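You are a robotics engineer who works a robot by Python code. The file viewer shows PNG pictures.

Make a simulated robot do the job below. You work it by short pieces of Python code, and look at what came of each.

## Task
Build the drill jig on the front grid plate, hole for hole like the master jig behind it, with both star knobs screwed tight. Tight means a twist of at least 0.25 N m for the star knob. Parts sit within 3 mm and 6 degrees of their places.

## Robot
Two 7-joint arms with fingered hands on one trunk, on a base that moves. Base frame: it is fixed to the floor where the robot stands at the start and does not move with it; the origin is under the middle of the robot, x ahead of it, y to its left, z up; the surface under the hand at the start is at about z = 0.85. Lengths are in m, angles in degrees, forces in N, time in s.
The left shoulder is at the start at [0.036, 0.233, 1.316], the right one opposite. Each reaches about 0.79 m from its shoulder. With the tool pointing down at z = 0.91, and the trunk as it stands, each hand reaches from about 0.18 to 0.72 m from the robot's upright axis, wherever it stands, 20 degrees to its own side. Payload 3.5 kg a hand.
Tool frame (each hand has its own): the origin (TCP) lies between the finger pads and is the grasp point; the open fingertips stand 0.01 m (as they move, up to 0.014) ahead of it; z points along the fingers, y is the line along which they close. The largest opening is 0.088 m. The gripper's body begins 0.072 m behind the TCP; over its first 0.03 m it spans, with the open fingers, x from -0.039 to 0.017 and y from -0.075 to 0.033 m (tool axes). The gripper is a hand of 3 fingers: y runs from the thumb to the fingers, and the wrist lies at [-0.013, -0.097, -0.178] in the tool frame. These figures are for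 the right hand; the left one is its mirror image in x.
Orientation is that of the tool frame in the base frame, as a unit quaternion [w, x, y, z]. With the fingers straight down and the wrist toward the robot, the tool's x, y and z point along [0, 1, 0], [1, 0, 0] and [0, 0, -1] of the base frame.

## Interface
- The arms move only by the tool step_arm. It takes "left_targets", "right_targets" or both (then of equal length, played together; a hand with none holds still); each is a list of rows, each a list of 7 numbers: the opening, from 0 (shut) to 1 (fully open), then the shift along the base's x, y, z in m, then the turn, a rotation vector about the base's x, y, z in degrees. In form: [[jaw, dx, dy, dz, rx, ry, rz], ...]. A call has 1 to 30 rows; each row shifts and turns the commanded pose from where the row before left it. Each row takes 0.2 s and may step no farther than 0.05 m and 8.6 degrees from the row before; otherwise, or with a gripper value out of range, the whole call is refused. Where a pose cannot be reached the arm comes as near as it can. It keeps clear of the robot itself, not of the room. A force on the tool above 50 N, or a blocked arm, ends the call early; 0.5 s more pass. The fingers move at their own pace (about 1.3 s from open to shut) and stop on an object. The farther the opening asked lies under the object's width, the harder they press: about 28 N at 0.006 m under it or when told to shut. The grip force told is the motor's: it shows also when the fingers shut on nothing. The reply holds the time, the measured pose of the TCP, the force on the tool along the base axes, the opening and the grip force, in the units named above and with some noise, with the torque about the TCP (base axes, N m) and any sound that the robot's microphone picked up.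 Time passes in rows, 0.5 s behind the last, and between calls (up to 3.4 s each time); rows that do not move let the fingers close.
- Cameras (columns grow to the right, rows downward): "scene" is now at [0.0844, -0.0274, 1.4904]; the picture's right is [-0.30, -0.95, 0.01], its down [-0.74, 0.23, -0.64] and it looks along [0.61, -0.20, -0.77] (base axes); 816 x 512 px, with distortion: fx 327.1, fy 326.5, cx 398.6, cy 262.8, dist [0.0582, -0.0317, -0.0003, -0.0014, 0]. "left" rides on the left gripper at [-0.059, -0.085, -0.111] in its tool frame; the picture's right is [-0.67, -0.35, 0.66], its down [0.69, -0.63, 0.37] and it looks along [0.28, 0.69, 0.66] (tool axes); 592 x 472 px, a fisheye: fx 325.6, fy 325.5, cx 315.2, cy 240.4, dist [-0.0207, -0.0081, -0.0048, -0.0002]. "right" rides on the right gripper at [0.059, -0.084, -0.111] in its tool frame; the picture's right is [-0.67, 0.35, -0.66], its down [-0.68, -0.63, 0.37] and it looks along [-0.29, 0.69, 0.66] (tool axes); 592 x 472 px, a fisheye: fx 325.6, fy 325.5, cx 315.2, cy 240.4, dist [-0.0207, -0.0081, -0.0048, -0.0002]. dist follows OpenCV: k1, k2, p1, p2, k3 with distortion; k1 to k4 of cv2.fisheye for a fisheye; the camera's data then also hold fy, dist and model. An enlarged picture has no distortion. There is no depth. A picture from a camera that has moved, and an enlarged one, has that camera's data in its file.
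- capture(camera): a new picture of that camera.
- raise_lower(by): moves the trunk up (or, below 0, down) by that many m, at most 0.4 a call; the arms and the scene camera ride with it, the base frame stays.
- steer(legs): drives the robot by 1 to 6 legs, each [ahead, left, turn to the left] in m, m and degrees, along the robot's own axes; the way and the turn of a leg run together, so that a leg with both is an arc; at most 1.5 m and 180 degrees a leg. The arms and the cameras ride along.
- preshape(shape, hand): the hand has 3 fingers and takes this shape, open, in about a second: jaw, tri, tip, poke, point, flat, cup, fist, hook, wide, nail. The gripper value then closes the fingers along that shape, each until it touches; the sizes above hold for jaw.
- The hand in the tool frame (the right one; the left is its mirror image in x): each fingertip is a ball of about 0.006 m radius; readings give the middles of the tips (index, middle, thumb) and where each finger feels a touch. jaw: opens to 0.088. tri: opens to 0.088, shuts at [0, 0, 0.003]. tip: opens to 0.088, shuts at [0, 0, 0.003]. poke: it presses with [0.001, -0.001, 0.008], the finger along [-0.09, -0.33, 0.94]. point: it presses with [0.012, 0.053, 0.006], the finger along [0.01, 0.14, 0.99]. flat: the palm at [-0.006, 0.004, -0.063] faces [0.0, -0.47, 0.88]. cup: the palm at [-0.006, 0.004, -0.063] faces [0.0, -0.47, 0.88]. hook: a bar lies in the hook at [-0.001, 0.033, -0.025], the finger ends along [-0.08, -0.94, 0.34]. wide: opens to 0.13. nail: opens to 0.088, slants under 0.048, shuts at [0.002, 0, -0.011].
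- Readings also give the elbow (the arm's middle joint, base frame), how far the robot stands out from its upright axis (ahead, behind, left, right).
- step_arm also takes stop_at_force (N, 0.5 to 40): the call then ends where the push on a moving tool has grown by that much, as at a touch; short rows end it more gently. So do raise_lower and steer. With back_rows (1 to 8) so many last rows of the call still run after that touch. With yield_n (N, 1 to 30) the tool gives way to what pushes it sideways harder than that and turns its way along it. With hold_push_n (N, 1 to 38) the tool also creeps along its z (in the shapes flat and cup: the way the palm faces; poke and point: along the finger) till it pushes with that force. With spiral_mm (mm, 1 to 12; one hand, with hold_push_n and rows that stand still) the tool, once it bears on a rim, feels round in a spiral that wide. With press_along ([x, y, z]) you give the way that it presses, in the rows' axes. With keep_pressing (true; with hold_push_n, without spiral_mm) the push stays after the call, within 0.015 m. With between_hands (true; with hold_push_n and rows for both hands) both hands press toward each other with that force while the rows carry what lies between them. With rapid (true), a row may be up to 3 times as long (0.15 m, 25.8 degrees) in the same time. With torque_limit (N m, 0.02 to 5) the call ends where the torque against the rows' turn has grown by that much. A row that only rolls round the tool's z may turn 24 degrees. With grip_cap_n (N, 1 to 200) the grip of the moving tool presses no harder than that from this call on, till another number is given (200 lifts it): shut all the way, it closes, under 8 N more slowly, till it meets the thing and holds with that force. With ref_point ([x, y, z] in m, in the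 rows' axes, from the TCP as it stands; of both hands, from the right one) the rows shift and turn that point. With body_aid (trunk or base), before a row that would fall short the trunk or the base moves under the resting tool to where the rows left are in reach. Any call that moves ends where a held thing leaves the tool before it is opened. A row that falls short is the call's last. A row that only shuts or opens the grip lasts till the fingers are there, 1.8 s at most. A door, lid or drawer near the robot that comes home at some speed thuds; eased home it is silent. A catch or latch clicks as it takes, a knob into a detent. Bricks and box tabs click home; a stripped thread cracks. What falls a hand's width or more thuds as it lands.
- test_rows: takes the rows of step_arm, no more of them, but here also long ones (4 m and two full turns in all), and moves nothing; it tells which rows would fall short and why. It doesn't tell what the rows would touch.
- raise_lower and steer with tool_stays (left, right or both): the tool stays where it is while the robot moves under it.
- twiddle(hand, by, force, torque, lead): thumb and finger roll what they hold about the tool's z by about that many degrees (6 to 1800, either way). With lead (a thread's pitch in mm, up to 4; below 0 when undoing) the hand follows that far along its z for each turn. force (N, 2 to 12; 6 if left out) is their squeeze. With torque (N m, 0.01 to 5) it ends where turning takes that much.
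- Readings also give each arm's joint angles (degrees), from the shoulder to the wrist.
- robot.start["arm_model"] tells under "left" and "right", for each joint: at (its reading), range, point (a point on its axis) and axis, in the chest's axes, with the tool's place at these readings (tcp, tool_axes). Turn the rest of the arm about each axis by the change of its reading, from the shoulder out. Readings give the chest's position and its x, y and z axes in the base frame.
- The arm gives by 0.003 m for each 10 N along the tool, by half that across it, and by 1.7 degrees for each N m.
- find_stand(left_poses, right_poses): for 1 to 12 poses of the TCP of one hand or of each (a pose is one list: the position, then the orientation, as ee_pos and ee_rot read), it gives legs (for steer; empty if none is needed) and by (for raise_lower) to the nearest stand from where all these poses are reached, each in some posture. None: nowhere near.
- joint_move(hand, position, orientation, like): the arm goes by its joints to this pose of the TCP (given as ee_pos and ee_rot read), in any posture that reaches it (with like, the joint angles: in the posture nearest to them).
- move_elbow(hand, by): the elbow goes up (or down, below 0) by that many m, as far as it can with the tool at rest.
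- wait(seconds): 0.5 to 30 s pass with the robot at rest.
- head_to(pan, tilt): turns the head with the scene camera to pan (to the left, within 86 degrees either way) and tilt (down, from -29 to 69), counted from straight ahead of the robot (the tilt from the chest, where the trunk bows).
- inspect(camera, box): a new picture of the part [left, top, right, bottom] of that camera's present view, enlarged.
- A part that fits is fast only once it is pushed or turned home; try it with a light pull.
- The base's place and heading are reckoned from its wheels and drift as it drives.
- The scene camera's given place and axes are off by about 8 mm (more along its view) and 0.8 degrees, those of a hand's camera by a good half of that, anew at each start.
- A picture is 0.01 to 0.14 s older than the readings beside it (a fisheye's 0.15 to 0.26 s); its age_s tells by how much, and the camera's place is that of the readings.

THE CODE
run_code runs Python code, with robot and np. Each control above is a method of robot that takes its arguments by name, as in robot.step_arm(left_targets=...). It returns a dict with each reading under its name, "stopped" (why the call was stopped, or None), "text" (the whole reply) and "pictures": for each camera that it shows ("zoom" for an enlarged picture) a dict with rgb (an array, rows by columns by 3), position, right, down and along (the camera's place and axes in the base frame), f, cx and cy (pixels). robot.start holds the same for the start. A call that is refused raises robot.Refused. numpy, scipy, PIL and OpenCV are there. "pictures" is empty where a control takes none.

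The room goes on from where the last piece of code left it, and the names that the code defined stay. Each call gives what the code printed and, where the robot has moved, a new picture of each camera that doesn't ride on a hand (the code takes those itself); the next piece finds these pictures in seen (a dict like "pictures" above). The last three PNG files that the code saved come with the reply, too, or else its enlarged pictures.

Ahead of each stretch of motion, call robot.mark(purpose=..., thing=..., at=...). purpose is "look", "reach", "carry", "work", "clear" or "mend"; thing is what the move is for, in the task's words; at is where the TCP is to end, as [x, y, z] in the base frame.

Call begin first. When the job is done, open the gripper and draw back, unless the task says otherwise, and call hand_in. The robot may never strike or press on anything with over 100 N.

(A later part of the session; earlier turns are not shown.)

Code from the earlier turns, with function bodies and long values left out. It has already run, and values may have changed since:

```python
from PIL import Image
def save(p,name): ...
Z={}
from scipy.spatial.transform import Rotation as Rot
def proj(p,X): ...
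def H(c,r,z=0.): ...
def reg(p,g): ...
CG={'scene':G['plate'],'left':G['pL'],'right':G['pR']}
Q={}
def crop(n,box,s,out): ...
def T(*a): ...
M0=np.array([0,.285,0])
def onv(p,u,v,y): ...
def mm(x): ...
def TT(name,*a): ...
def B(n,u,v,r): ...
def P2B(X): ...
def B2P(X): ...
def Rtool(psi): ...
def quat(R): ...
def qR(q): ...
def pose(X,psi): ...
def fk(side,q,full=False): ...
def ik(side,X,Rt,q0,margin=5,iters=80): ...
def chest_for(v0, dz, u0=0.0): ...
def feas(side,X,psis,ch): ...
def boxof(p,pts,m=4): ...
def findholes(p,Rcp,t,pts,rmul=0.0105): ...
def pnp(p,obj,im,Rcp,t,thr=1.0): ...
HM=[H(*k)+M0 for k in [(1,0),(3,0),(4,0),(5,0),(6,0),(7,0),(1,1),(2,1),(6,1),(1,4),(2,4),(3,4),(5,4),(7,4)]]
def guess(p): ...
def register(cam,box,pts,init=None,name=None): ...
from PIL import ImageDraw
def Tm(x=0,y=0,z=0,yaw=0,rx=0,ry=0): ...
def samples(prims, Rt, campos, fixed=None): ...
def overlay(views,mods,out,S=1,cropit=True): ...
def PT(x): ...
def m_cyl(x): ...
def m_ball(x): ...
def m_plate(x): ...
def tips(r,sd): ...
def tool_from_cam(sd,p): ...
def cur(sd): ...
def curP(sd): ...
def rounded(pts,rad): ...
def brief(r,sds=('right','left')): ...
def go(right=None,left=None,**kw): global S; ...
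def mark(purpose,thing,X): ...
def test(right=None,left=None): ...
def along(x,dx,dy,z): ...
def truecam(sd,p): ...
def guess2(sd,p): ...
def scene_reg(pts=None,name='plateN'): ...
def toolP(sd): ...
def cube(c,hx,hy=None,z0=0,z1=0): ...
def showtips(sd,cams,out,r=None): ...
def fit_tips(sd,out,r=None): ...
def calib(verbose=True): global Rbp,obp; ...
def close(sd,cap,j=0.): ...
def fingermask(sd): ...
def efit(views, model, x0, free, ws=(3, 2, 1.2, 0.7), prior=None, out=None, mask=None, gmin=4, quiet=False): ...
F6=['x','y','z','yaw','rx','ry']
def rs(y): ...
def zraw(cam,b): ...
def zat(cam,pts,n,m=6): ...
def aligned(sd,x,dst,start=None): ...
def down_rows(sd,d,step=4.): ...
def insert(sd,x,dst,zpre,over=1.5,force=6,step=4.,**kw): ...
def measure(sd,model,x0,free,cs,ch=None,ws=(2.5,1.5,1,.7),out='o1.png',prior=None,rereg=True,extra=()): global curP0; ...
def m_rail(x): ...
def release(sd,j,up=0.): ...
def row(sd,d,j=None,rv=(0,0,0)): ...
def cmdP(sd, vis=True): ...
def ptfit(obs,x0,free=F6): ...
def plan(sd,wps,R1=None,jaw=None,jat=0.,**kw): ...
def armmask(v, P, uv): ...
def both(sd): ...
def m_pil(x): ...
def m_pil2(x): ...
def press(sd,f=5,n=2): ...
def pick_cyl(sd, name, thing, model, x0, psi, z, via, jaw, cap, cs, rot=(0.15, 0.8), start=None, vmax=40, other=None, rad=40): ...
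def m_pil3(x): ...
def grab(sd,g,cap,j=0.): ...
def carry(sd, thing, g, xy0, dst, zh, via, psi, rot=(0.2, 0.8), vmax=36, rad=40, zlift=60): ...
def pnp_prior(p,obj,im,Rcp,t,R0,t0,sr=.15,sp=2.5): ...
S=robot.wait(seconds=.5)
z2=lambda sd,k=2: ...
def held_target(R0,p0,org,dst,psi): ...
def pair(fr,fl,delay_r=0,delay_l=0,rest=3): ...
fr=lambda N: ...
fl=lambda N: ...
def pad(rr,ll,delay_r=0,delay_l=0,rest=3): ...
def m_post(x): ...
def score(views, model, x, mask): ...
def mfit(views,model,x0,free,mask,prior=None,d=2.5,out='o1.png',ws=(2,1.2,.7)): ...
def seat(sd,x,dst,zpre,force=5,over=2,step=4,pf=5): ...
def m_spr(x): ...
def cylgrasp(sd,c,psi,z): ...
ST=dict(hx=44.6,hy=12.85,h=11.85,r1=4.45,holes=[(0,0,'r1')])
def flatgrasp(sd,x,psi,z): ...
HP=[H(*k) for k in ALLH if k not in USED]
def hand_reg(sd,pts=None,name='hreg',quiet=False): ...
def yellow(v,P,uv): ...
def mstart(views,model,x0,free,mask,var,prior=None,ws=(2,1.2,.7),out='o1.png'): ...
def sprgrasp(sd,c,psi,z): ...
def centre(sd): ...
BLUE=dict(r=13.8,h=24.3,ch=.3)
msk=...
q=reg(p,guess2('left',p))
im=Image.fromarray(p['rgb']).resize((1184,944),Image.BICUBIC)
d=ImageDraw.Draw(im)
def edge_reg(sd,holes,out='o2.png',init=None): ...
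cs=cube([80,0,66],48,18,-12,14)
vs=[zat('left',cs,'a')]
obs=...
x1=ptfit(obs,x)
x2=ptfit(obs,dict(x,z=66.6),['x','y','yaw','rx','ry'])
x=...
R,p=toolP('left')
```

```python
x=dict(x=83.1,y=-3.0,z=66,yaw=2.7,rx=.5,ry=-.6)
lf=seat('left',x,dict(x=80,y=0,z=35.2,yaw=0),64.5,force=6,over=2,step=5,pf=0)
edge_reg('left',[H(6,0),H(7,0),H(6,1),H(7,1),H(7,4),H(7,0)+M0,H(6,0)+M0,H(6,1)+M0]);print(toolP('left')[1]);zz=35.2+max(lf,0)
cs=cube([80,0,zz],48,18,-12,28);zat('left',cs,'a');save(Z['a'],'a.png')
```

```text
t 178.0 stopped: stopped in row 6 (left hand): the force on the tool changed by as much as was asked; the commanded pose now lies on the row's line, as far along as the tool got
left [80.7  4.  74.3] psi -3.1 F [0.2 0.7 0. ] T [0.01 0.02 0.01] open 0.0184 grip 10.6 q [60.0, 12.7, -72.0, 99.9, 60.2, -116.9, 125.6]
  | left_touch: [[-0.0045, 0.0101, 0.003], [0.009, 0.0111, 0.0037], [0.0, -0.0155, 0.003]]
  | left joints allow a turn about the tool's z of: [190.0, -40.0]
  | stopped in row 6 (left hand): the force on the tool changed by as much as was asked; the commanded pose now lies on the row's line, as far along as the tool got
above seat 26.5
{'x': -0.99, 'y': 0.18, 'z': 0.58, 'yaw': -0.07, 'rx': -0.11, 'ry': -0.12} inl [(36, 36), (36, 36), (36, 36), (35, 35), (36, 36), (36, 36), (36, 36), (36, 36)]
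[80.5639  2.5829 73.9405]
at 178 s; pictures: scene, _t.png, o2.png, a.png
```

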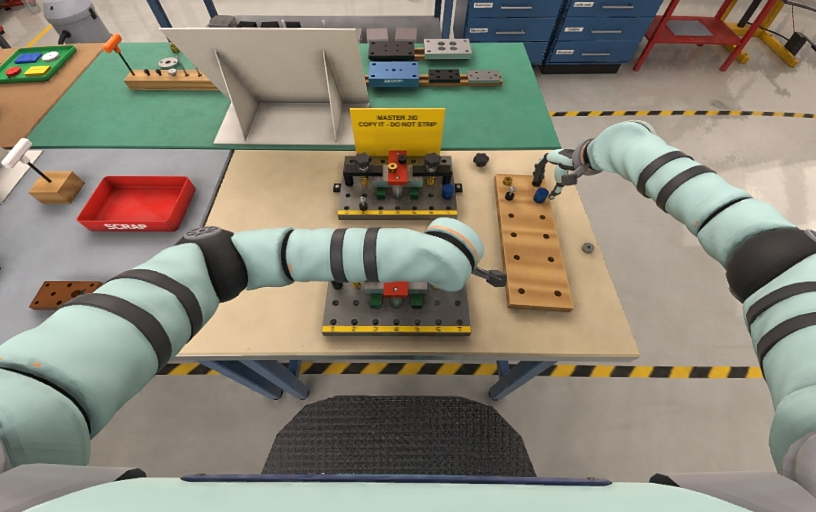

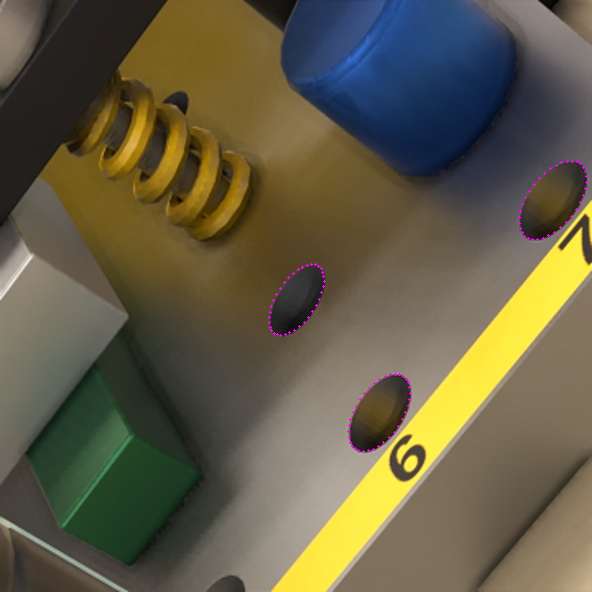

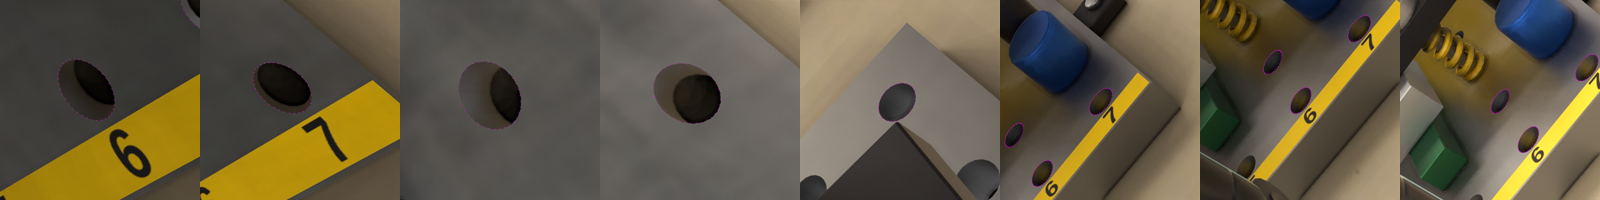

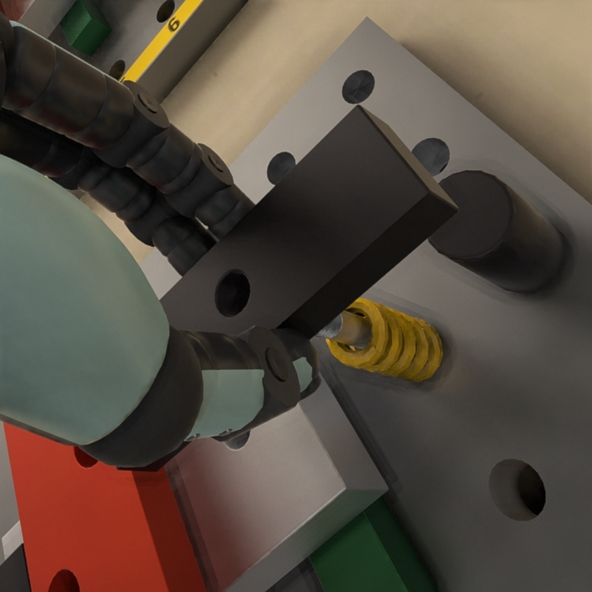

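```python
obs=[('a',(44.7,12.9,11.9),(359,105)),('a',(44.7,-12.9,11.9),(428,190)),('a',(44.7,-12.9,0),(459,209)),('a',(-44.7,-12.9,0),(156,472)),('a',(0,0,12),(233,293))]
x2=ptfit(obs,dict(ST,x=79,y=2,z=62.2,yaw=0,rx=0,ry=0),['x','y','yaw','rx','ry'])
x1=ptfit(obs,x2)
overlay([Q['a']],[m_plate(x2),([('circ',0,0,62,3,'all'),('side',0,0,35,62,4)],Tm(80,0,0))],'o1.png',cropit=False);print(S['left_fingertips'])
```

```text
[77.8251  2.1754 -3.2313 -3.1655 -1.071 ] 1.850657445783554
[77.5093  2.6987 61.4023 -2.8681 -2.9111 -0.5463] 1.6889947687643314
[[-0.0039, 0.0144, 0.0037], [0.0089, 0.0152, 0.0043], [0.001, -0.0202, 0.0031]]
at 178 s; pictures: o1.png
```

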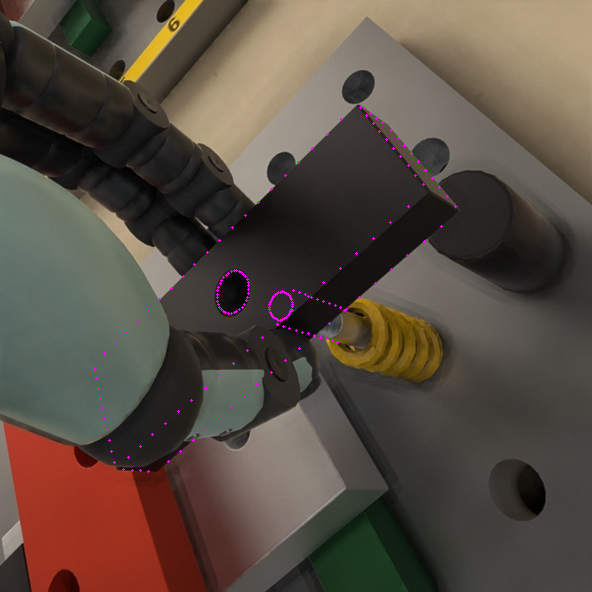

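```python
HL6=[H(6,0),H(7,0),H(6,1),H(7,1),H(7,4),H(7,0)+M0,H(6,0)+M0,H(6,1)+M0]
x=dict(x=77.7,y=2.3,z=62.1,yaw=-2.6,rx=-2,ry=-.8)
R0,p0=toolP('left');R1,p1=aligned('left',x,dict(x=80,y=0,z=63.5,yaw=0))
mark('mend','strap',p1-[0,0,28])
go(left=plan('left',[p1],R1,start=(R0,p0),vmax=1.8,wmax=1.5)+z2('left',2))
edge_reg('left',HL6,out=None);R2,p2=toolP('left');print(p2,p1)
err=p1-p2
if np.hypot(*err[:2])<2.5:
    go(left=[row('left',[err[0]*.8,err[1]*.8,0])]+down_rows('left',p2[2]-(35.2+11.6)+2,5),stop_at_force=6)
    edge_reg('left',HL6,out=None);print(toolP('left')[1])
save(zat('left',cube([80,0,35],48,18,-12,28),'a'),'a.png')
```

```text
t 179.0 stopped: None
left [81.7  1.6 75.8] psi -0.8 F [ 0.1  0.4 -2.2] T [0.03 0.02 0.03] open 0.0184 grip 10.2 q [59.5, 10.8, -72.6, 99.6, 59.9, -121.8, 130.2]
  | left_mean force: [0.23, -0.15, -2.16]
  | left_touch: [[-0.0043, 0.0114, 0.0031], [0.0085, 0.0099, 0.0035], [0.0003, -0.0145, 0.0028]]
  | right_mean force: [-0.49, 0.02, -0.13]
  | left joints allow a turn about the tool's z of: [200.0, -30.0]
{'x': -0.09, 'y': 1.97, 'z': 0.38, 'yaw': 0.03, 'rx': -0.15, 'ry': -0.09} inl [(36, 36), (36, 36), (36, 36), (36, 36), (35, 36), (36, 36), (36, 36), (36, 36)]
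[83.5221 -0.9703 74.9271] [83.0317  0.0085 75.302 ]
t 181.0 stopped: None
left [80.4  2.3 47.4] psi -0.8 F [0.8 1.9 1.2] T [ 0.02 -0.01 -0.01] open 0.0186 grip 10.0 q [57.9, 10.7, -75.4, 96.5, 54.8, -115.8, 128.2]
  | left_touch: [[-0.0042, 0.0108, 0.0028], [0.0092, 0.0118, 0.0029], [0.0, -0.0151, 0.0034]]
  | left joints allow a turn about the tool's z of: [80.0, -40.0]
{'x': -1.23, 'y': 0.6, 'z': -0.0, 'yaw': -0.03, 'rx': -0.11, 'ry': -0.16} inl [(36, 36), (36, 36), (34, 34), (36, 36), (36, 36), (36, 36), (36, 36), (36, 36)]
[83.024   0.2956 46.5225]
at 181 s; pictures: scene, a.png
```

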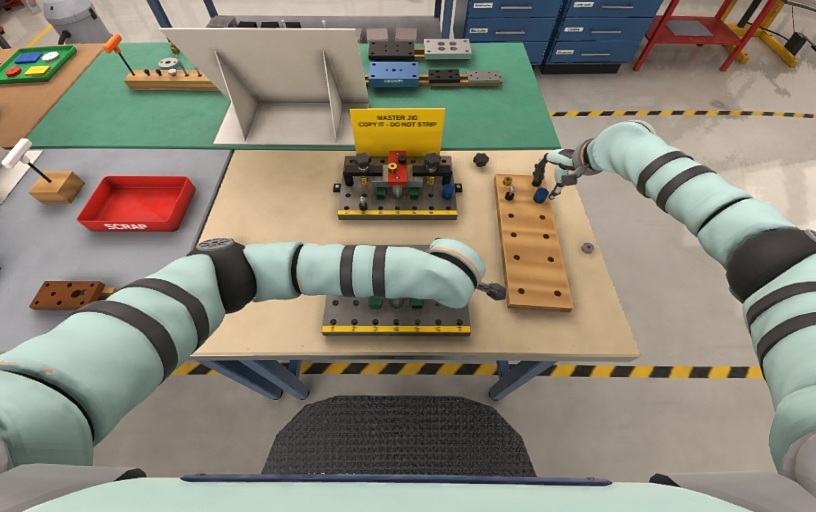

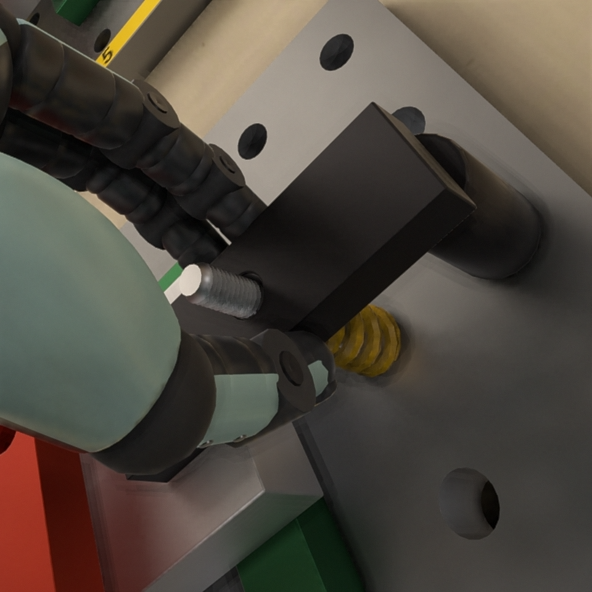

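```python
obs=[('a',(44.7,12.9,11.9),(373,102)),('a',(44.7,-12.9,11.9),(446,186)),('a',(44.7,-12.9,0),(476,207)),('a',(-44.7,-12.9,0),(168,481))]
x2=ptfit(obs,dict(ST,x=80,y=0,z=35.2,yaw=0,rx=0,ry=0),['x','y','yaw'])
def free_holes(sd,nmax=9):
    # holes that the hand camera should see, nearest first
    p=robot.capture(camera=sd)['pictures'][sd];g0=guess2(sd,p);q=reg(p,g0);CG[sd]=g0;Q[sd+'N']=q;pts=np.array(HP+HM+HR);uv=proj(q,pts)
    ok=(uv[:,0]>14)&(uv[:,0]<578)&(uv[:,1]>14)&(uv[:,1]<458)&(np.hypot(uv[:,0]-p['cx'],uv[:,1]-p['cy'])<300)&fingermask(sd)(q,pts,uv)&armmask(q,pts,uv)
    c=q['position']*1000
    for i,X in enumerate(pts*1000):
        for s_ in np.linspace(0,.7,60):
            Y=X+(c-X)*s_
            for o in(0,285):
                y=Y-[0,o,0]
                if (abs(y[0])<135 and abs(y[1])<17 and 30<y[2]<52) or (abs(y[0])<65 and abs(y[1])<33 and 10<y[2]<39) or (abs(y[0])<27 and abs(y[1])<56 and y[2]<62) or (25<abs(y[0])<55 and abs(y[1])<56 and y[2]<18) or (np.hypot(abs(y[0])-120,y[1])<15 and y[2]<37) or (np.hypot(abs(y[0])-80,y[1])<13 and y[2]<64): ok[i]=False
    idx=sorted(np.where(ok)[0],key=lambda i:np.linalg.norm(pts[i]-q['position']));return [pts[i] for i in idx[:nmax]]
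HR=[]
def hreg(sd,out=None):
    hs=free_holes(sd)
    if len(hs)<2: print(sd,'no holes: readings only');return CG[sd]
    print(sd,end=' ');return edge_reg(sd,hs,out=out)
scene_reg();hreg('right');print(toolP('right')[1])
cs=cube([335.7,231.8,0],17,17,0,26)
xbs=efit([zat('scene',cs,'b')],m_cyl,dict(BLUE,x=335.7,y=231.8,z=0),['x','y'],mask=both('right'))
xb=efit([zat('right',cs,'a')],m_cyl,dict(BLUE,x=335.7,y=231.8,z=0),['x','y'],mask=both('right'),out='o1.png',ws=(4,2.5,1.5,1,.7))
cs=cube([-307.8,50,-20],15,15,0,9);WASH=dict(r=11.9,h=8,ri=4.4)
wl=efit([zat('scene',cs,'c')],m_cyl,dict(WASH,x=-307.8,y=50,z=-20),['x','y'],out='o2.png')
```

```text
[80.5476  0.4024 -0.1161] 2.2228499172870073
scene 20 of 20 rms 0.09 origin [ 0.524  -0.1516  0.859 ] rpy [  -0.0266   -0.2601 -105.8663]
right no holes: readings only
[331.554  231.7638  44.1571]
{'x': 336.15, 'y': 231.73} inl [(40, 45)]
{'x': 333.27, 'y': 231.85} inl [(34, 40)]
{'x': -306.42, 'y': 51.77} inl [(6, 11)]
at 181 s; pictures: o1.png, o2.png
```

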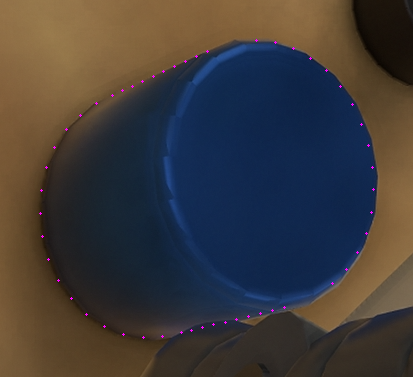

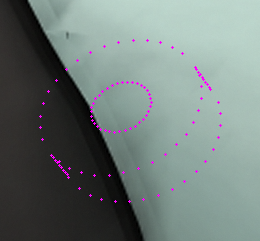

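```python
xb=efit([Q['a']],m_cyl,dict(xb,r=13.85,h=24.6),['x','y','z'],mask=both('right'),ws=(2,1.2,.7),prior=dict(z=2))
Rr,pr=toolP('right');g=cylgrasp('right',[xb['x'],xb['y']],18,xb['z']+19.5);print(g-pr)
rr=plan('right',[g],start=(Rr,pr),vmax=8)
mark('reach','blue stop',[335,232,19]);go(rr,[row('left',[0,0,0],.52)]*len(rr))
close('right',10);c=centre('right')
hreg('right');cs=cube([335.7,231.8,0],17,17,0,26)
xb2=efit([zat('right',cs,'a')],m_cyl,dict(xb),['x','y','z'],mask=both('right'),ws=(4,2.5,1.5,1,.7),prior=dict(z=2),out='o1.png')
Rr,pr=toolP('right');print('in tool',Rr.T@(np.array([xb2['x'],xb2['y'],xb2['z']])-pr))
```

```text
{'x': 333.27, 'y': 231.69, 'z': 0.13} inl [(38, 40)]
[  0.2323   0.2873 -24.5286]
t 182.3 stopped: None
right [333.3 231.   18.2] psi 17.9 F [0.3 0.6 0.2] T [-0.02  0.01  0.03] open 0.0456 grip 0.0 q [52.3, 43.6, -50.2, 49.4, 87.6, -46.4, 1.2]
left [81.5  2.  45.9] psi -0.8 F [0.6 0.3 0.5] T [-0.01 -0.03  0.01] open 0.0433 grip 0.0 q [57.8, 10.6, -75.5, 96.3, 54.6, -115.5, 128.1]
  | left joints allow a turn about the tool's z of: [80.0, -40.0]
  | right joints allow a turn about the tool's z of: [90.0, -20.0]
t 183.8 stopped: None
right [333.5 231.1  18.1] psi 17.9 F [-0.3  0.6 -0.4] T [-0.02 -0.01 -0.01] open 0.0195 grip 8.3 q [52.3, 43.7, -50.2, 49.4, 87.6, -46.4, 1.2]
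  | left_mean force: [-0.21, -0.17, -0.02]
  | right_mean force: [-0.26, 0.08, 0.0]
  | right_touch: [[0.0042, 0.0109, 0.0034], [-0.0074, 0.0117, 0.0033], [-0.0005, -0.0151, 0.0021]]
  | right joints allow a turn about the tool's z of: [90.0, -20.0]
[[0.0051, 0.0138, 0.0046], [-0.0091, 0.014, 0.0028], [-0.0002, -0.0197, 0.0022]] ['right_touch: [[0.0042, 0.0109, 0.0034], [-0.0074, 0.0117, 0.0033], [-0.0005, -0.0151, 0.0021]]']
centre by touch [-2.4703 -1.319 ] r 13.921106949823859
right no holes: readings only
{'x': 335.83, 'y': 231.76, 'z': -0.55} inl [(31, 32)]
in tool [-1.5759 -2.2298 18.8257]
at 184 s; pictures: scene, o1.png
```

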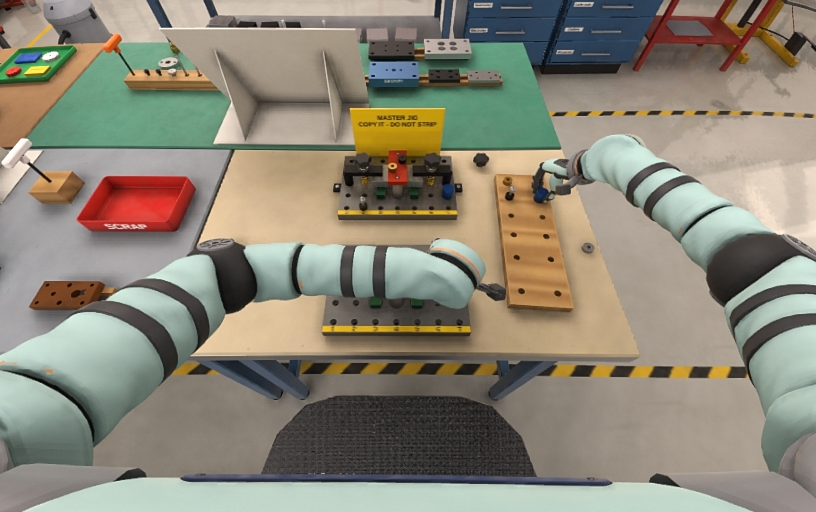

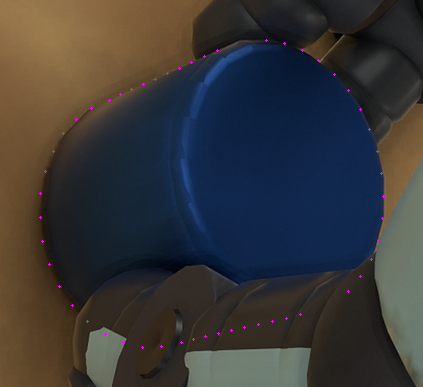

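```python
hreg('left');Rl,pl=cmdP('left');Rr,pr=toolP('right')
gwl=cylgrasp('left',[-307.8,50],-12,-9.5)
ll=plan('left',[pl+[0,0,58],[-150,20,105],gwl+[0,0,70],gwl+[0,0,22]],-12,start=(Rl,pl),rad=35,vmax=44,jaw=.5,jat=.3)
tgt=held_target(Rr,pr,[xb2['x'],xb2['y'],xb2['z']],[120,-41,19],95)
rr=plan('right',[pr+[0,0,75],tgt+[14,-4,62],tgt],95,start=(Rr,pr),rad=42,rot=(.12,.88),vmax=38)
print(len(rr),len(ll));rr,ll=pad(rr,ll,delay_r=4,rest=3)
if test(rr,ll):
    mark('carry','blue stop',tgt-[0,0,19]);go(rr,ll);centre('right')
    scene_reg();hreg('right');hreg('left');print(toolP('right')[1],toolP('left')[1]);cs=cube([120,-41,19],18,18,-19,26)
    vs=[zat('right',cs,'a'),zat('scene',cs,'b')]
    x=mfit(vs,m_post,dict(r=13.85,h=24.6,x=120,y=-41,z=toolP('right')[1][2]-18.8,rx=0,ry=0),['x','y','z','rx','ry'],both('right'),prior=dict(rx=2,ry=2,z=.7))
    cs=cube([-307.8,50,-20],15,15,0,9)
    wl=efit([zat('scene',cs,'d')],m_cyl,dict(WASH,x=-307.8,y=50,z=-20),['x','y'],mask=both('left'))
    wl=efit([zat('left',cs,'c')],m_cyl,dict(WASH,x=-307.8,y=50,z=-20),['x','y','z'],out='o2.png',mask=both('left'),prior=dict(z=1.5),ws=(4,2.5,1.5,1,.7))
```

```text
left {'x': -0.7, 'y': 1.38, 'z': 0.58, 'yaw': -0.05, 'rx': -0.22, 'ry': -0.27} inl [(36, 36), (36, 36), (32, 32), (36, 36), (36, 36), (36, 36), (36, 36), (32, 36), (36, 36)]
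20 16
rows 27
t 190.1 stopped: None
right [116.5 -42.4  37.1] psi 95.1 F [-1.  -0.3 -0.6] T [ 0.01 -0.02 -0.01] open 0.0167 grip 9.9 q [39.4, 51.2, -55.8, 109.0, 102.6, -67.4, -26.1]
left [-305.4   52.4   12.7] psi -11.6 F [-0. -1.  0.] T [ 0.    0.   -0.04] open 0.0442 grip 0.1 q [34.1, 71.5, -60.0, 106.7, 48.4, -45.6, 63.3]
  | left_mean force: [0.07, -0.01, 0.04]
  | right_mean force: [-0.15, -0.01, -0.63]
  | right_touch: [[0.004, 0.0094, 0.0041], [-0.0083, 0.0107, 0.0035], [-0.0013, -0.0152, 0.0029]]
  | left joints allow a turn about the tool's z of: [20.0, -150.0]
  | right joints allow a turn about the tool's z of: [150.0, -220.0]
centre by touch [-3.4103 -1.8744] r 13.491657724217019
scene 26 of 26 rms 0.06 origin [ 0.5241 -0.1517  0.859 ] rpy [  -0.0429   -0.2517 -105.8665]
right {'x': -0.46, 'y': 0.76, 'z': 0.09, 'yaw': 0.0, 'rx': -0.0, 'ry': -0.06} inl [(36, 36), (23, 24), (36, 36), (36, 36), (36, 36), (36, 36), (36, 36), (36, 36), (36, 36)]
left {'x': -0.02, 'y': 0.52, 'z': 1.3, 'yaw': 0.1, 'rx': -0.18, 'ry': 0.04} inl [(36, 36), (36, 36), (36, 36), (36, 36)]
[116.562  -43.6762  37.8192] [-305.7748   51.7581   11.6249]
1872 {'x': 117.78, 'y': -42.47, 'z': 20.39, 'rx': -1.82, 'ry': 1.96}
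1834 {'x': 118.18, 'y': -41.76, 'z': 20.44, 'rx': -0.5, 'ry': 0.99}
1825 {'x': 118.61, 'y': -41.16, 'z': 20.47, 'rx': 0.76, 'ry': -0.22}
1822 {'x': 118.59, 'y': -41.18, 'z': 20.52, 'rx': 0.78, 'ry': -0.01}
{'x': -307.73, 'y': 49.88} inl [(70, 94)]
{'x': -307.83, 'y': 50.08, 'z': -21.0} inl [(69, 77)]
at 190 s; pictures: scene, o1.png, o2.png
```

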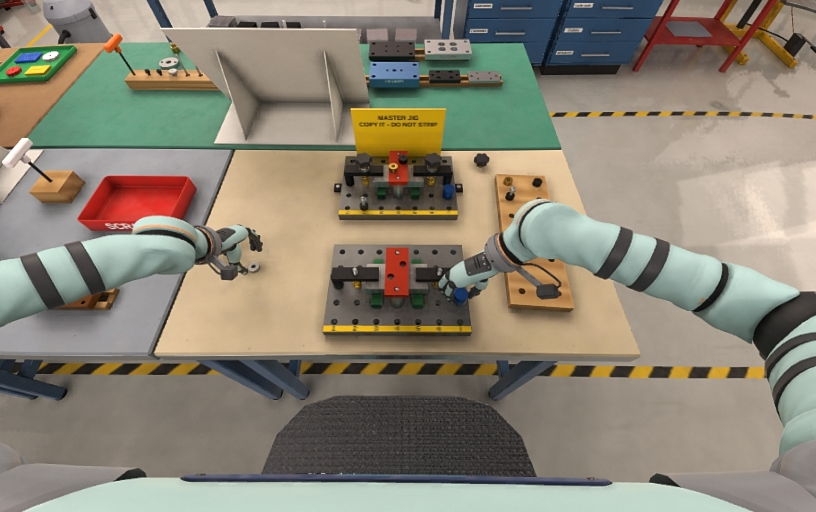

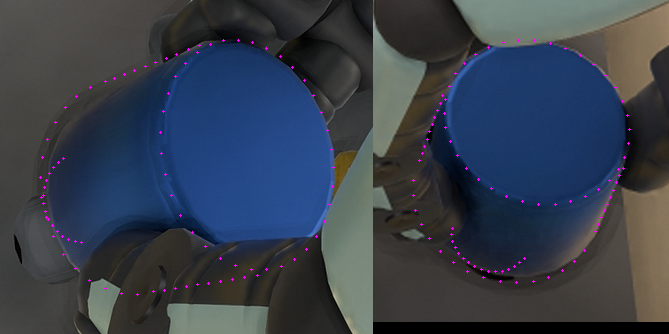

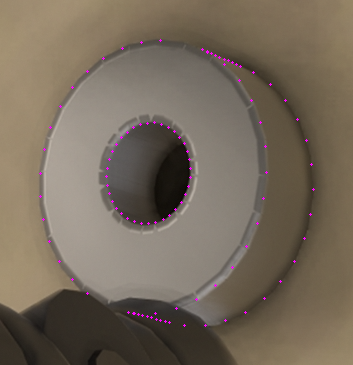

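```python
def chan(v,f):
    q=dict(v);im=v['rgb'].astype(float);g=np.clip(f(im),0,255);q['rgb']=np.repeat(g[...,None],3,2).astype(np.uint8);q['raw']=v;return q
fm=both('right');vb=[chan(v,lambda im:6*(im[...,2]-im[...,0])+10) for v in vs]
def m_sil(x): return [('circ',0,0,.4,x['r'],'near'),('circ',0,0,x['h']-.4,x['r']-.1,'far'),('side',0,0,0,x['h'],x['r'])],PT(x)
x=mfit(vb,m_sil,dict(r=13.85,h=24.6,x=118.6,y=-41,z=19.6,rx=0,ry=0),['x','y','z','rx','ry'],lambda v,P,uv:fm(v['raw'],P,uv),prior=dict(rx=3,ry=3,z=1),d=1.5,out='o2.png')
overlay(vs,[m_post(x)],'o1.png')
```

```text
1324 {'x': 117.79, 'y': -40.2, 'z': 19.97, 'rx': 4.57, 'ry': 1.51}
1322 {'x': 117.81, 'y': -40.22, 'z': 19.96, 'rx': 4.54, 'ry': 1.44}
1318 {'x': 117.81, 'y': -40.24, 'z': 19.96, 'rx': 4.43, 'ry': 1.45}
1315 {'x': 117.81, 'y': -40.25, 'z': 19.96, 'rx': 4.41, 'ry': 1.45}
at 190 s; pictures: o2.png, o1.png
```

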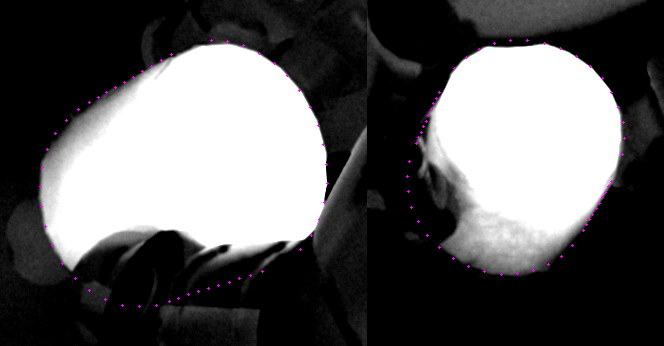

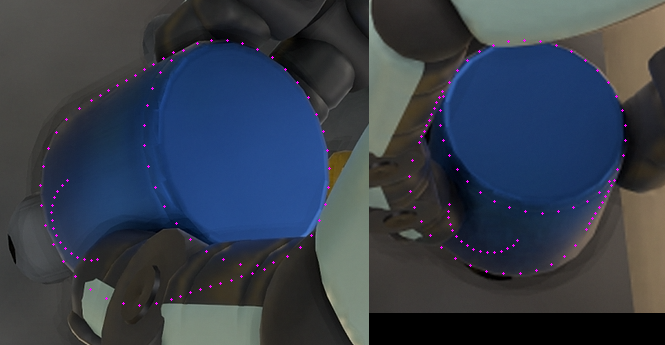

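```python
def m_blue(x): return [('circ',0,0,.6,x['r'],'near'),('circ',0,0,x['h']-.8,x['r'],'far'),('side',0,0,0,x['h'],x['r']),('circ',0,0,x['h'],x['r']-x['ch'],'near')],PT(x)
vb=[chan(v,lambda im:2.2*(im[...,2]-im[...,0])+10) for v in vs]
x=mstart(vb,m_blue,dict(r=13.6,h=24.6,ch=.9,x=118.3,y=-40.8,z=19.8,rx=0,ry=0),['x','y','z','rx','ry','r','h'],lambda v,P,uv:fm(v['raw'],P,uv),dict(rx=(-1,2,5),ry=(-2,0,2)),prior=dict(r=.2,h=.5,z=1),ws=(1.2,.8,.5),out=None)
overlay(vs,[m_blue(x)],'o1.png')
```

```text
1864 {'x': 117.66, 'y': -40.47, 'z': 19.84, 'rx': 3.73, 'ry': 2.24, 'r': 13.76, 'h': 25.07}
1862 {'x': 117.63, 'y': -40.5, 'z': 19.8, 'rx': 3.67, 'ry': 2.31, 'r': 13.76, 'h': 25.1}
1862 {'x': 117.54, 'y': -40.53, 'z': 19.78, 'rx': 3.43, 'ry': 2.5, 'r': 13.79, 'h': 25.05}
1827 {'x': 117.75, 'y': -40.63, 'z': 19.88, 'rx': 2.99, 'ry': 1.74, 'r': 13.78, 'h': 25.01}
at 190 s; pictures: o1.png
```

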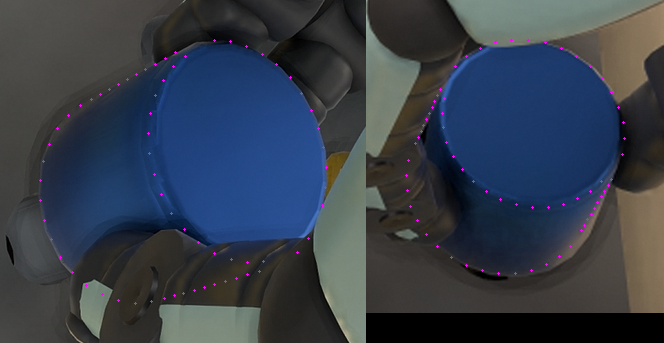

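```python
def seat2(sd,x,dst,zpre,force=5.5,over=2,step=4,pf=5):
    R0,p0=toolP(sd);R1,p1=aligned(sd,x,dict(dst,z=zpre));zs=p1[2]-(zpre-dst['z'])
    go(**{sd:plan(sd,[p1],R1,start=(R0,p0),vmax=2.5,wmax=2)+z2(sd,1)})
    hreg(sd);p2=toolP(sd)[1];err=p1-p2;print('err',err)
    z0=B2P(S[sd+'_ee_pos'])[2]*1000-(p2[2]-zs)
    pre=[row(sd,[err[0]*.85,err[1]*.85,0])] if np.hypot(*err[:2])>.6 else []
    go(**{sd:pre+down_rows(sd,p2[2]-zs+over,step)},stop_at_force=force)
    left=B2P(S[sd+'_ee_pos'])[2]*1000-z0;print('above seat %.1f'%left)
    if left<4 and pf and S[sd+'_ft_force'][2]<2.5:
        press(sd,pf,3);left=B2P(S[sd+'_ee_pos'])[2]*1000-z0;print('above seat %.1f'%left)
    hreg(sd);left=toolP(sd)[1][2]-zs;print('seen above seat %.1f'%left,toolP(sd)[1])
    return left
x=dict(x=117.8,y=-40.6,z=19.8,rx=2.5,ry=1.5)
lf=seat2('right',x,dict(x=120,y=-40,z=0,yaw=0),17)
scene_reg();cs=cube([120,-40,0],18,18,-2,26+max(lf,0));vs=[zat('right',cs,'a'),zat('scene',cs,'b')];fm=both('right')
vb=[chan(v,lambda im:2.2*(im[...,2]-im[...,0])+10) for v in vs]
x=efit(vb,m_blue,dict(r=13.77,h=25,ch=1.2,x=120,y=-40,z=max(lf,0),rx=0,ry=0),['x','y','z','rx','ry'],mask=lambda v,P,uv:fm(v['raw'],P,uv),prior=dict(rx=2,ry=2),ws=(2,1.2,.7));overlay(vs,[m_blue(x)],'o1.png')
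```

```text
t 190.8 stopped: None
right [117.8 -42.7  34.4] psi 95.0 F [ 0.3  0.3 -1. ] T [-0.02  0.    0.01] open 0.0164 grip 9.7 q [41.2, 50.6, -57.2, 107.4, 104.3, -69.5, -24.4]
  | right_touch: [[0.0038, 0.0101, 0.0035], [-0.0079, 0.0097, 0.0035], [-0.0013, -0.0151, 0.0033]]
  | right joints allow a turn about the tool's z of: [150.0, -220.0]
right {'x': 0.32, 'y': 0.77, 'z': 2.61, 'yaw': 0.01, 'rx': -0.32, 'ry': -0.33} inl [(36, 36), (13, 15), (36, 36), (36, 36), (36, 36), (36, 36), (36, 36), (36, 36), (36, 36)]
err [-0.657   0.4229  0.2604]
t 192.1 stopped: stopped in row 4 (right hand): the force on the tool changed by as much as was asked; the commanded pose now lies on the row's line, as far along as the tool got
right [119.2 -41.7  31.3] psi 95.0 F [-0.6 -0.7  2.1] T [-0.01 -0.    0.  ] open 0.0175 grip 10.7 q [41.0, 50.4, -57.2, 106.9, 104.1, -69.3, -24.9]
  | right_touch: [[0.0047, 0.0107, 0.0041], [-0.007, 0.0097, 0.0027], [0.0008, -0.0148, 0.0032]]
  | right joints allow a turn about the tool's z of: [150.0, -220.0]
  | stopped in row 4 (right hand): the force on the tool changed by as much as was asked; the commanded pose now lies on the row's line, as far along as the tool got
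above seat 13.6
right {'x': -0.18, 'y': 0.26, 'z': 0.69, 'yaw': 0.12, 'rx': -0.07, 'ry': -0.02} inl [(36, 36), (36, 36), (36, 36), (36, 36), (36, 36), (36, 36), (36, 36), (36, 36), (36, 36)]
seen above seat 13.3 [119.3905 -41.8882  31.3483]
scene 27 of 28 rms 0.07 origin [ 0.5241 -0.1515  0.8591] rpy [  -0.0356   -0.2561 -105.8656]
{'x': 120.34, 'y': -40.33, 'z': 13.02, 'rx': 0.1, 'ry': 0.82} inl [(29, 41), (25, 36)]
at 192 s; pictures: scene, o1.png
```

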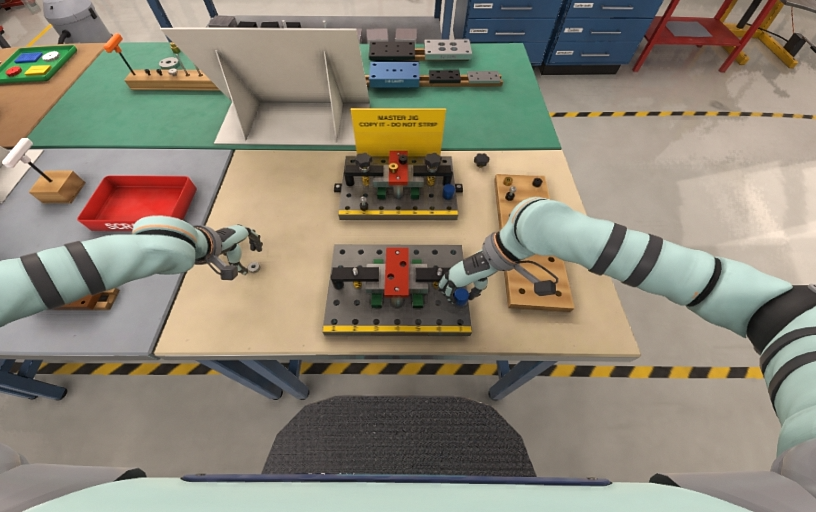

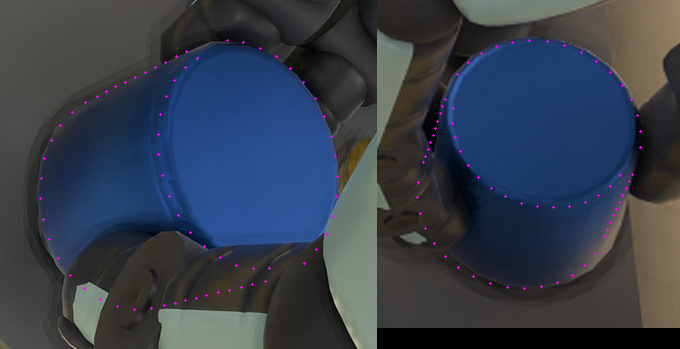

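```python
mark('work','blue stop',[119,-42,18])
go(z2('right',8),hold_push_n=6,spiral_mm=3)
hreg('right');print(toolP('right')[1]);lf=toolP('right')[1][2]-18.3
scene_reg();cs=cube([120,-40,0],18,18,-2,26+max(lf,0));vs=[zat('right',cs,'a'),zat('scene',cs,'b')];fm=both('right')
vb=[chan(v,lambda im:2.2*(im[...,2]-im[...,0])+10) for v in vs]
x=efit(vb,m_blue,dict(r=13.77,h=25,ch=1.2,x=120,y=-40,z=max(lf,0),rx=0,ry=0),['x','y','z','rx','ry'],mask=lambda v,P,uv:fm(v['raw'],P,uv),prior=dict(rx=2,ry=2),ws=(2,1.2,.7));overlay(vs,[m_blue(x)],'o1.png')
```

```text
t 197.2 stopped: stopped in row 8 (right hand): it sank and bears again, or is held from two sides; the commanded pose is now the measured one
right [116.8 -44.2  18.1] psi 95.1 F [-0.7  1.   3.6] T [ 0.03 -0.   -0.02] open 0.0178 grip 9.9 q [39.1, 49.3, -57.1, 105.1, 103.6, -67.6, -28.2]
  | left_mean force: [-0.03, 0.11, 0.05]
  | right_mean force: [0.61, 0.19, 1.98]
  | right_touch: [[0.004, 0.0103, 0.0025], [-0.0075, 0.0104, 0.0028], [-0.0002, -0.0161, 0.0021]]
  | right joints allow a turn about the tool's z of: [150.0, -220.0]
  | the right tool went since the first touch: [-0.0005, 0.0008, -0.0139]
  | stopped in row 8 (right hand): it sank and bears again, or is held from two sides; the commanded pose is now the measured one
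right {'x': -0.57, 'y': 1.07, 'z': 0.83, 'yaw': -0.04, 'rx': -0.06, 'ry': -0.15} inl [(36, 36), (6, 9), (36, 36), (36, 36), (36, 36), (36, 36), (36, 36), (36, 36), (36, 36)]
[118.2666 -42.8545  17.166 ]
scene 27 of 27 rms 0.07 origin [ 0.5241 -0.1517  0.8591] rpy [  -0.0371   -0.2563 -105.8657]
{'x': 120.0, 'y': -40.35, 'z': -0.57, 'rx': 1.85, 'ry': 1.11} inl [(35, 42), (29, 40)]
at 197 s; pictures: scene, o1.png
```

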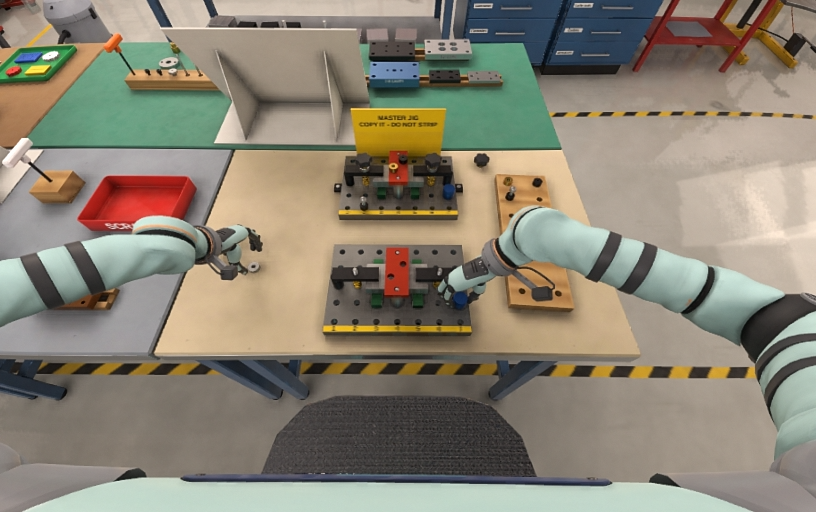

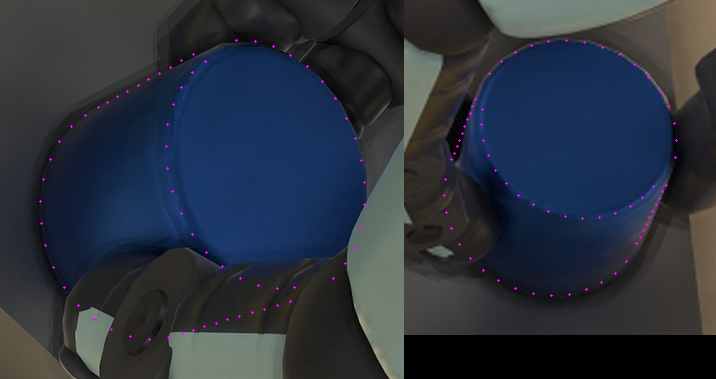

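```python
HP=[h for h in HP if np.linalg.norm(h-H(7,1))>1e-4]
mark('clear','blue stop',[118,-43,80]);release('right',.5)
hreg('right');Rr,pr=cmdP('right');hreg('left');Rl,pl=toolP('left')
BALL=dict(r=9.8,h=10,zb=27.8,rb=7.9)
g=cylgrasp('right',[266.2,237.2],28,11)
rr=plan('right',[pr+[3,-3,68],[200,90,105],g+[0,0,75],g+[0,0,38]],28,start=(Rr,pr),rad=35,rot=(.15,.9),vmax=42,jaw=.46,jat=.4)
cs=cube([-307.8,50,-20],15,15,0,9)
wl=efit([zat('left',cs,'c')],m_cyl,wl,['x','y','z'],mask=both('left'),prior=dict(z=1.5))
gwl=sprgrasp('left',[wl['x'],wl['y']],-12,wl['z']+11.3)
ll=plan('left',[gwl+[0,0,12],gwl],-12,start=(Rl,pl),rad=6,vmax=5)
rr,ll=pad(rr,ll,delay_l=6,rest=3)
if test(rr,ll):
    mark('reach','ball-ended part and washer',g);go(rr,ll)
    scene_reg();hreg('right');hreg('left');print(toolP('right')[1],toolP('left')[1],gwl)
    wl=efit([zat('left',cs,'c')],m_cyl,wl,['x','y','z'],out='o2.png',mask=both('left'),prior=dict(z=1.5),ws=(4,2.5,1.5,1,.7))
    def intool(sd,x):
        R,p=toolP(sd);d=R.T@(np.array([x['x'],x['y'],x['z']])-p);print(sd,'part in tool',d);return d
    intool('left',wl)
    cs=cube([266.2,237.2,0],14,14,0,38)
    xb=efit([zat('scene',cs,'b')],m_ball,dict(BALL,x=266.2,y=237.2,z=0),['x','y'],mask=both('right'))
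    xb=efit([zat('right',cs,'a')],m_ball,dict(BALL,x=266.2,y=237.2,z=0),['x','y','z'],prior=dict(z=1.5),mask=both('right'),out='o1.png',ws=(4,2.5,1.5,1,.7));intool('right',xb)
```

```text
t 198.8 stopped: None
right [116.3 -44.3  17.7] psi 95.1 F [ 0.6  0.8 -0.4] T [-0.   -0.03 -0.02] open 0.0439 grip 0.1 q [39.1, 49.2, -57.2, 105.0, 103.5, -67.6, -28.2]
  | left_mean force: [0.03, 0.0, 0.24]
  | right_mean force: [0.16, -0.23, 0.93]
  | right joints allow a turn about the tool's z of: [150.0, -220.0]
right {'x': -0.48, 'y': 0.94, 'z': 0.79, 'yaw': -0.05, 'rx': -0.0, 'ry': -0.15} inl [(36, 36), (36, 36), (36, 36), (36, 36), (36, 36), (36, 36), (36, 36), (36, 36), (36, 36)]
left {'x': -0.37, 'y': 0.58, 'z': 1.09, 'yaw': 0.13, 'rx': -0.18, 'ry': 0.04} inl [(36, 36), (36, 36), (36, 36), (36, 36)]
{'x': -308.11, 'y': 50.41, 'z': -21.57} inl [(72, 79)]
rows 21
t 203.8 stopped: None
right [265.4 235.2  48.7] psi 28.2 F [-0.2  0.  -0.5] T [-0.03 -0.02  0.01] open 0.0393 grip 0.1 q [56.0, 41.4, -51.2, 54.1, 89.9, -52.1, -0.3]
left [-307.9   52.8   -8.8] psi -11.6 F [ 0.9 -0.6  2. ] T [ 0.05  0.01 -0.01] open 0.0441 grip 0.1 q [32.3, 69.2, -60.2, 103.6, 45.4, -43.3, 62.5]
  | left_mean force: [-0.43, -0.44, 2.27]
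  | left_touch: [[-0.0082, 0.0301, 0.01], [0.0064, 0.0275, 0.0105], -]
  | right_mean force: [-0.08, -0.1, 0.02]
  | left joints allow a turn about the tool's z of: [20.0, -160.0]
  | right joints allow a turn about the tool's z of: [100.0, -20.0]
scene 27 of 27 rms 0.06 origin [ 0.5241 -0.1516  0.859 ] rpy [  -0.0454   -0.264  -105.867 ]
right {'x': -1.27, 'y': 0.66, 'z': 1.62, 'yaw': 0.03, 'rx': -0.06, 'ry': -0.01} inl [(36, 36), (36, 36), (36, 36), (36, 36), (36, 36)]
left {'x': 1.71, 'y': 0.55, 'z': 0.24, 'yaw': 0.12, 'rx': -0.08, 'ry': 0.01} inl [(36, 36), (36, 36)]
[265.634  235.8998  48.8461] [-307.2603   50.6432   -8.9516] [-307.2116   51.7495  -10.2725]
{'x': -308.81, 'y': 49.98, 'z': -21.48} inl [(70, 104)]
left part in tool [ 1.3937 -0.9536 12.5297]
{'x': 266.51, 'y': 237.22} inl [(51, 66)]
{'x': 266.21, 'y': 237.49, 'z': -1.19} inl [(60, 66)]
right part in tool [-1.2349  1.199  50.0396]
at 204 s; pictures: scene, o2.png, o1.png
```

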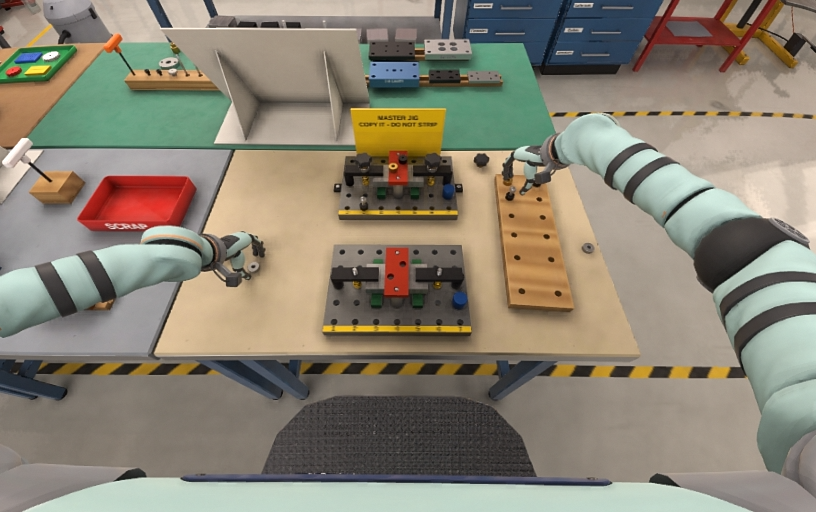

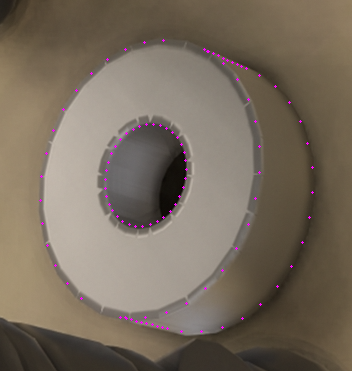

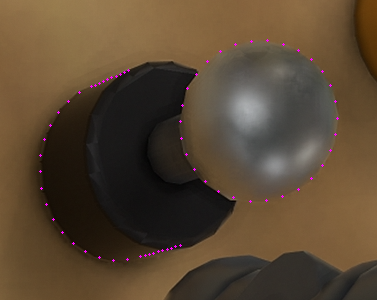

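```python
Rl,pl=toolP('left');Rr,pr=toolP('right')
g=cylgrasp('right',[xb['x'],xb['y']],28,11.2)
rr=plan('right',[g+[0,0,22],g],start=(Rr,pr),rad=8,vmax=10)
ll=[row('left',[0,0,.25],rv=-2.2*Rl[:,0])]+z2('left',len(rr)-1)
go(rr+z2('right',1),ll+z2('left',1))
hreg('right');cs=cube([266.2,237.2,0],14,14,0,38)
xb=efit([zat('right',cs,'a')],m_ball,dict(xb,z=0),['x','y','z'],prior=dict(z=1),mask=both('right'),out='o1.png',ws=(4,2.5,1.5,1,.7));d=intool('right',xb)
```

```text
t 205.7 stopped: None
right [264.2 237.7  11.6] psi 28.2 F [-0.1  0.3  1.4] T [0.02 0.01 0.01] open 0.0394 grip 0.0 q [54.9, 36.2, -50.1, 45.2, 90.3, -48.1, -8.4]
left [-309.4   52.8   -7.3] psi -11.7 F [-0.1  0.5  3.3] T [-0.13  0.01 -0.01] open 0.0447 grip 0.0 q [30.2, 69.2, -58.6, 104.2, 41.5, -41.8, 63.9]
  | left_touch: [-, -, [-0.0042, -0.0326, 0.0092]]
  | right_touch: [[0.0078, 0.0278, 0.0098], -, -]
  | left joints allow a turn about the tool's z of: [20.0, -160.0]
  | right joints allow a turn about the tool's z of: [90.0, -10.0]
right {'x': -0.41, 'y': 0.27, 'z': 0.7, 'yaw': 0.0, 'rx': -0.1, 'ry': -0.04} inl [(36, 36), (36, 36), (36, 36), (36, 36)]
{'x': 266.23, 'y': 237.45, 'z': -0.79} inl [(53, 60)]
right part in tool [-1.7533 -1.8719 12.0454]
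at 206 s; pictures: scene, o1.png
```

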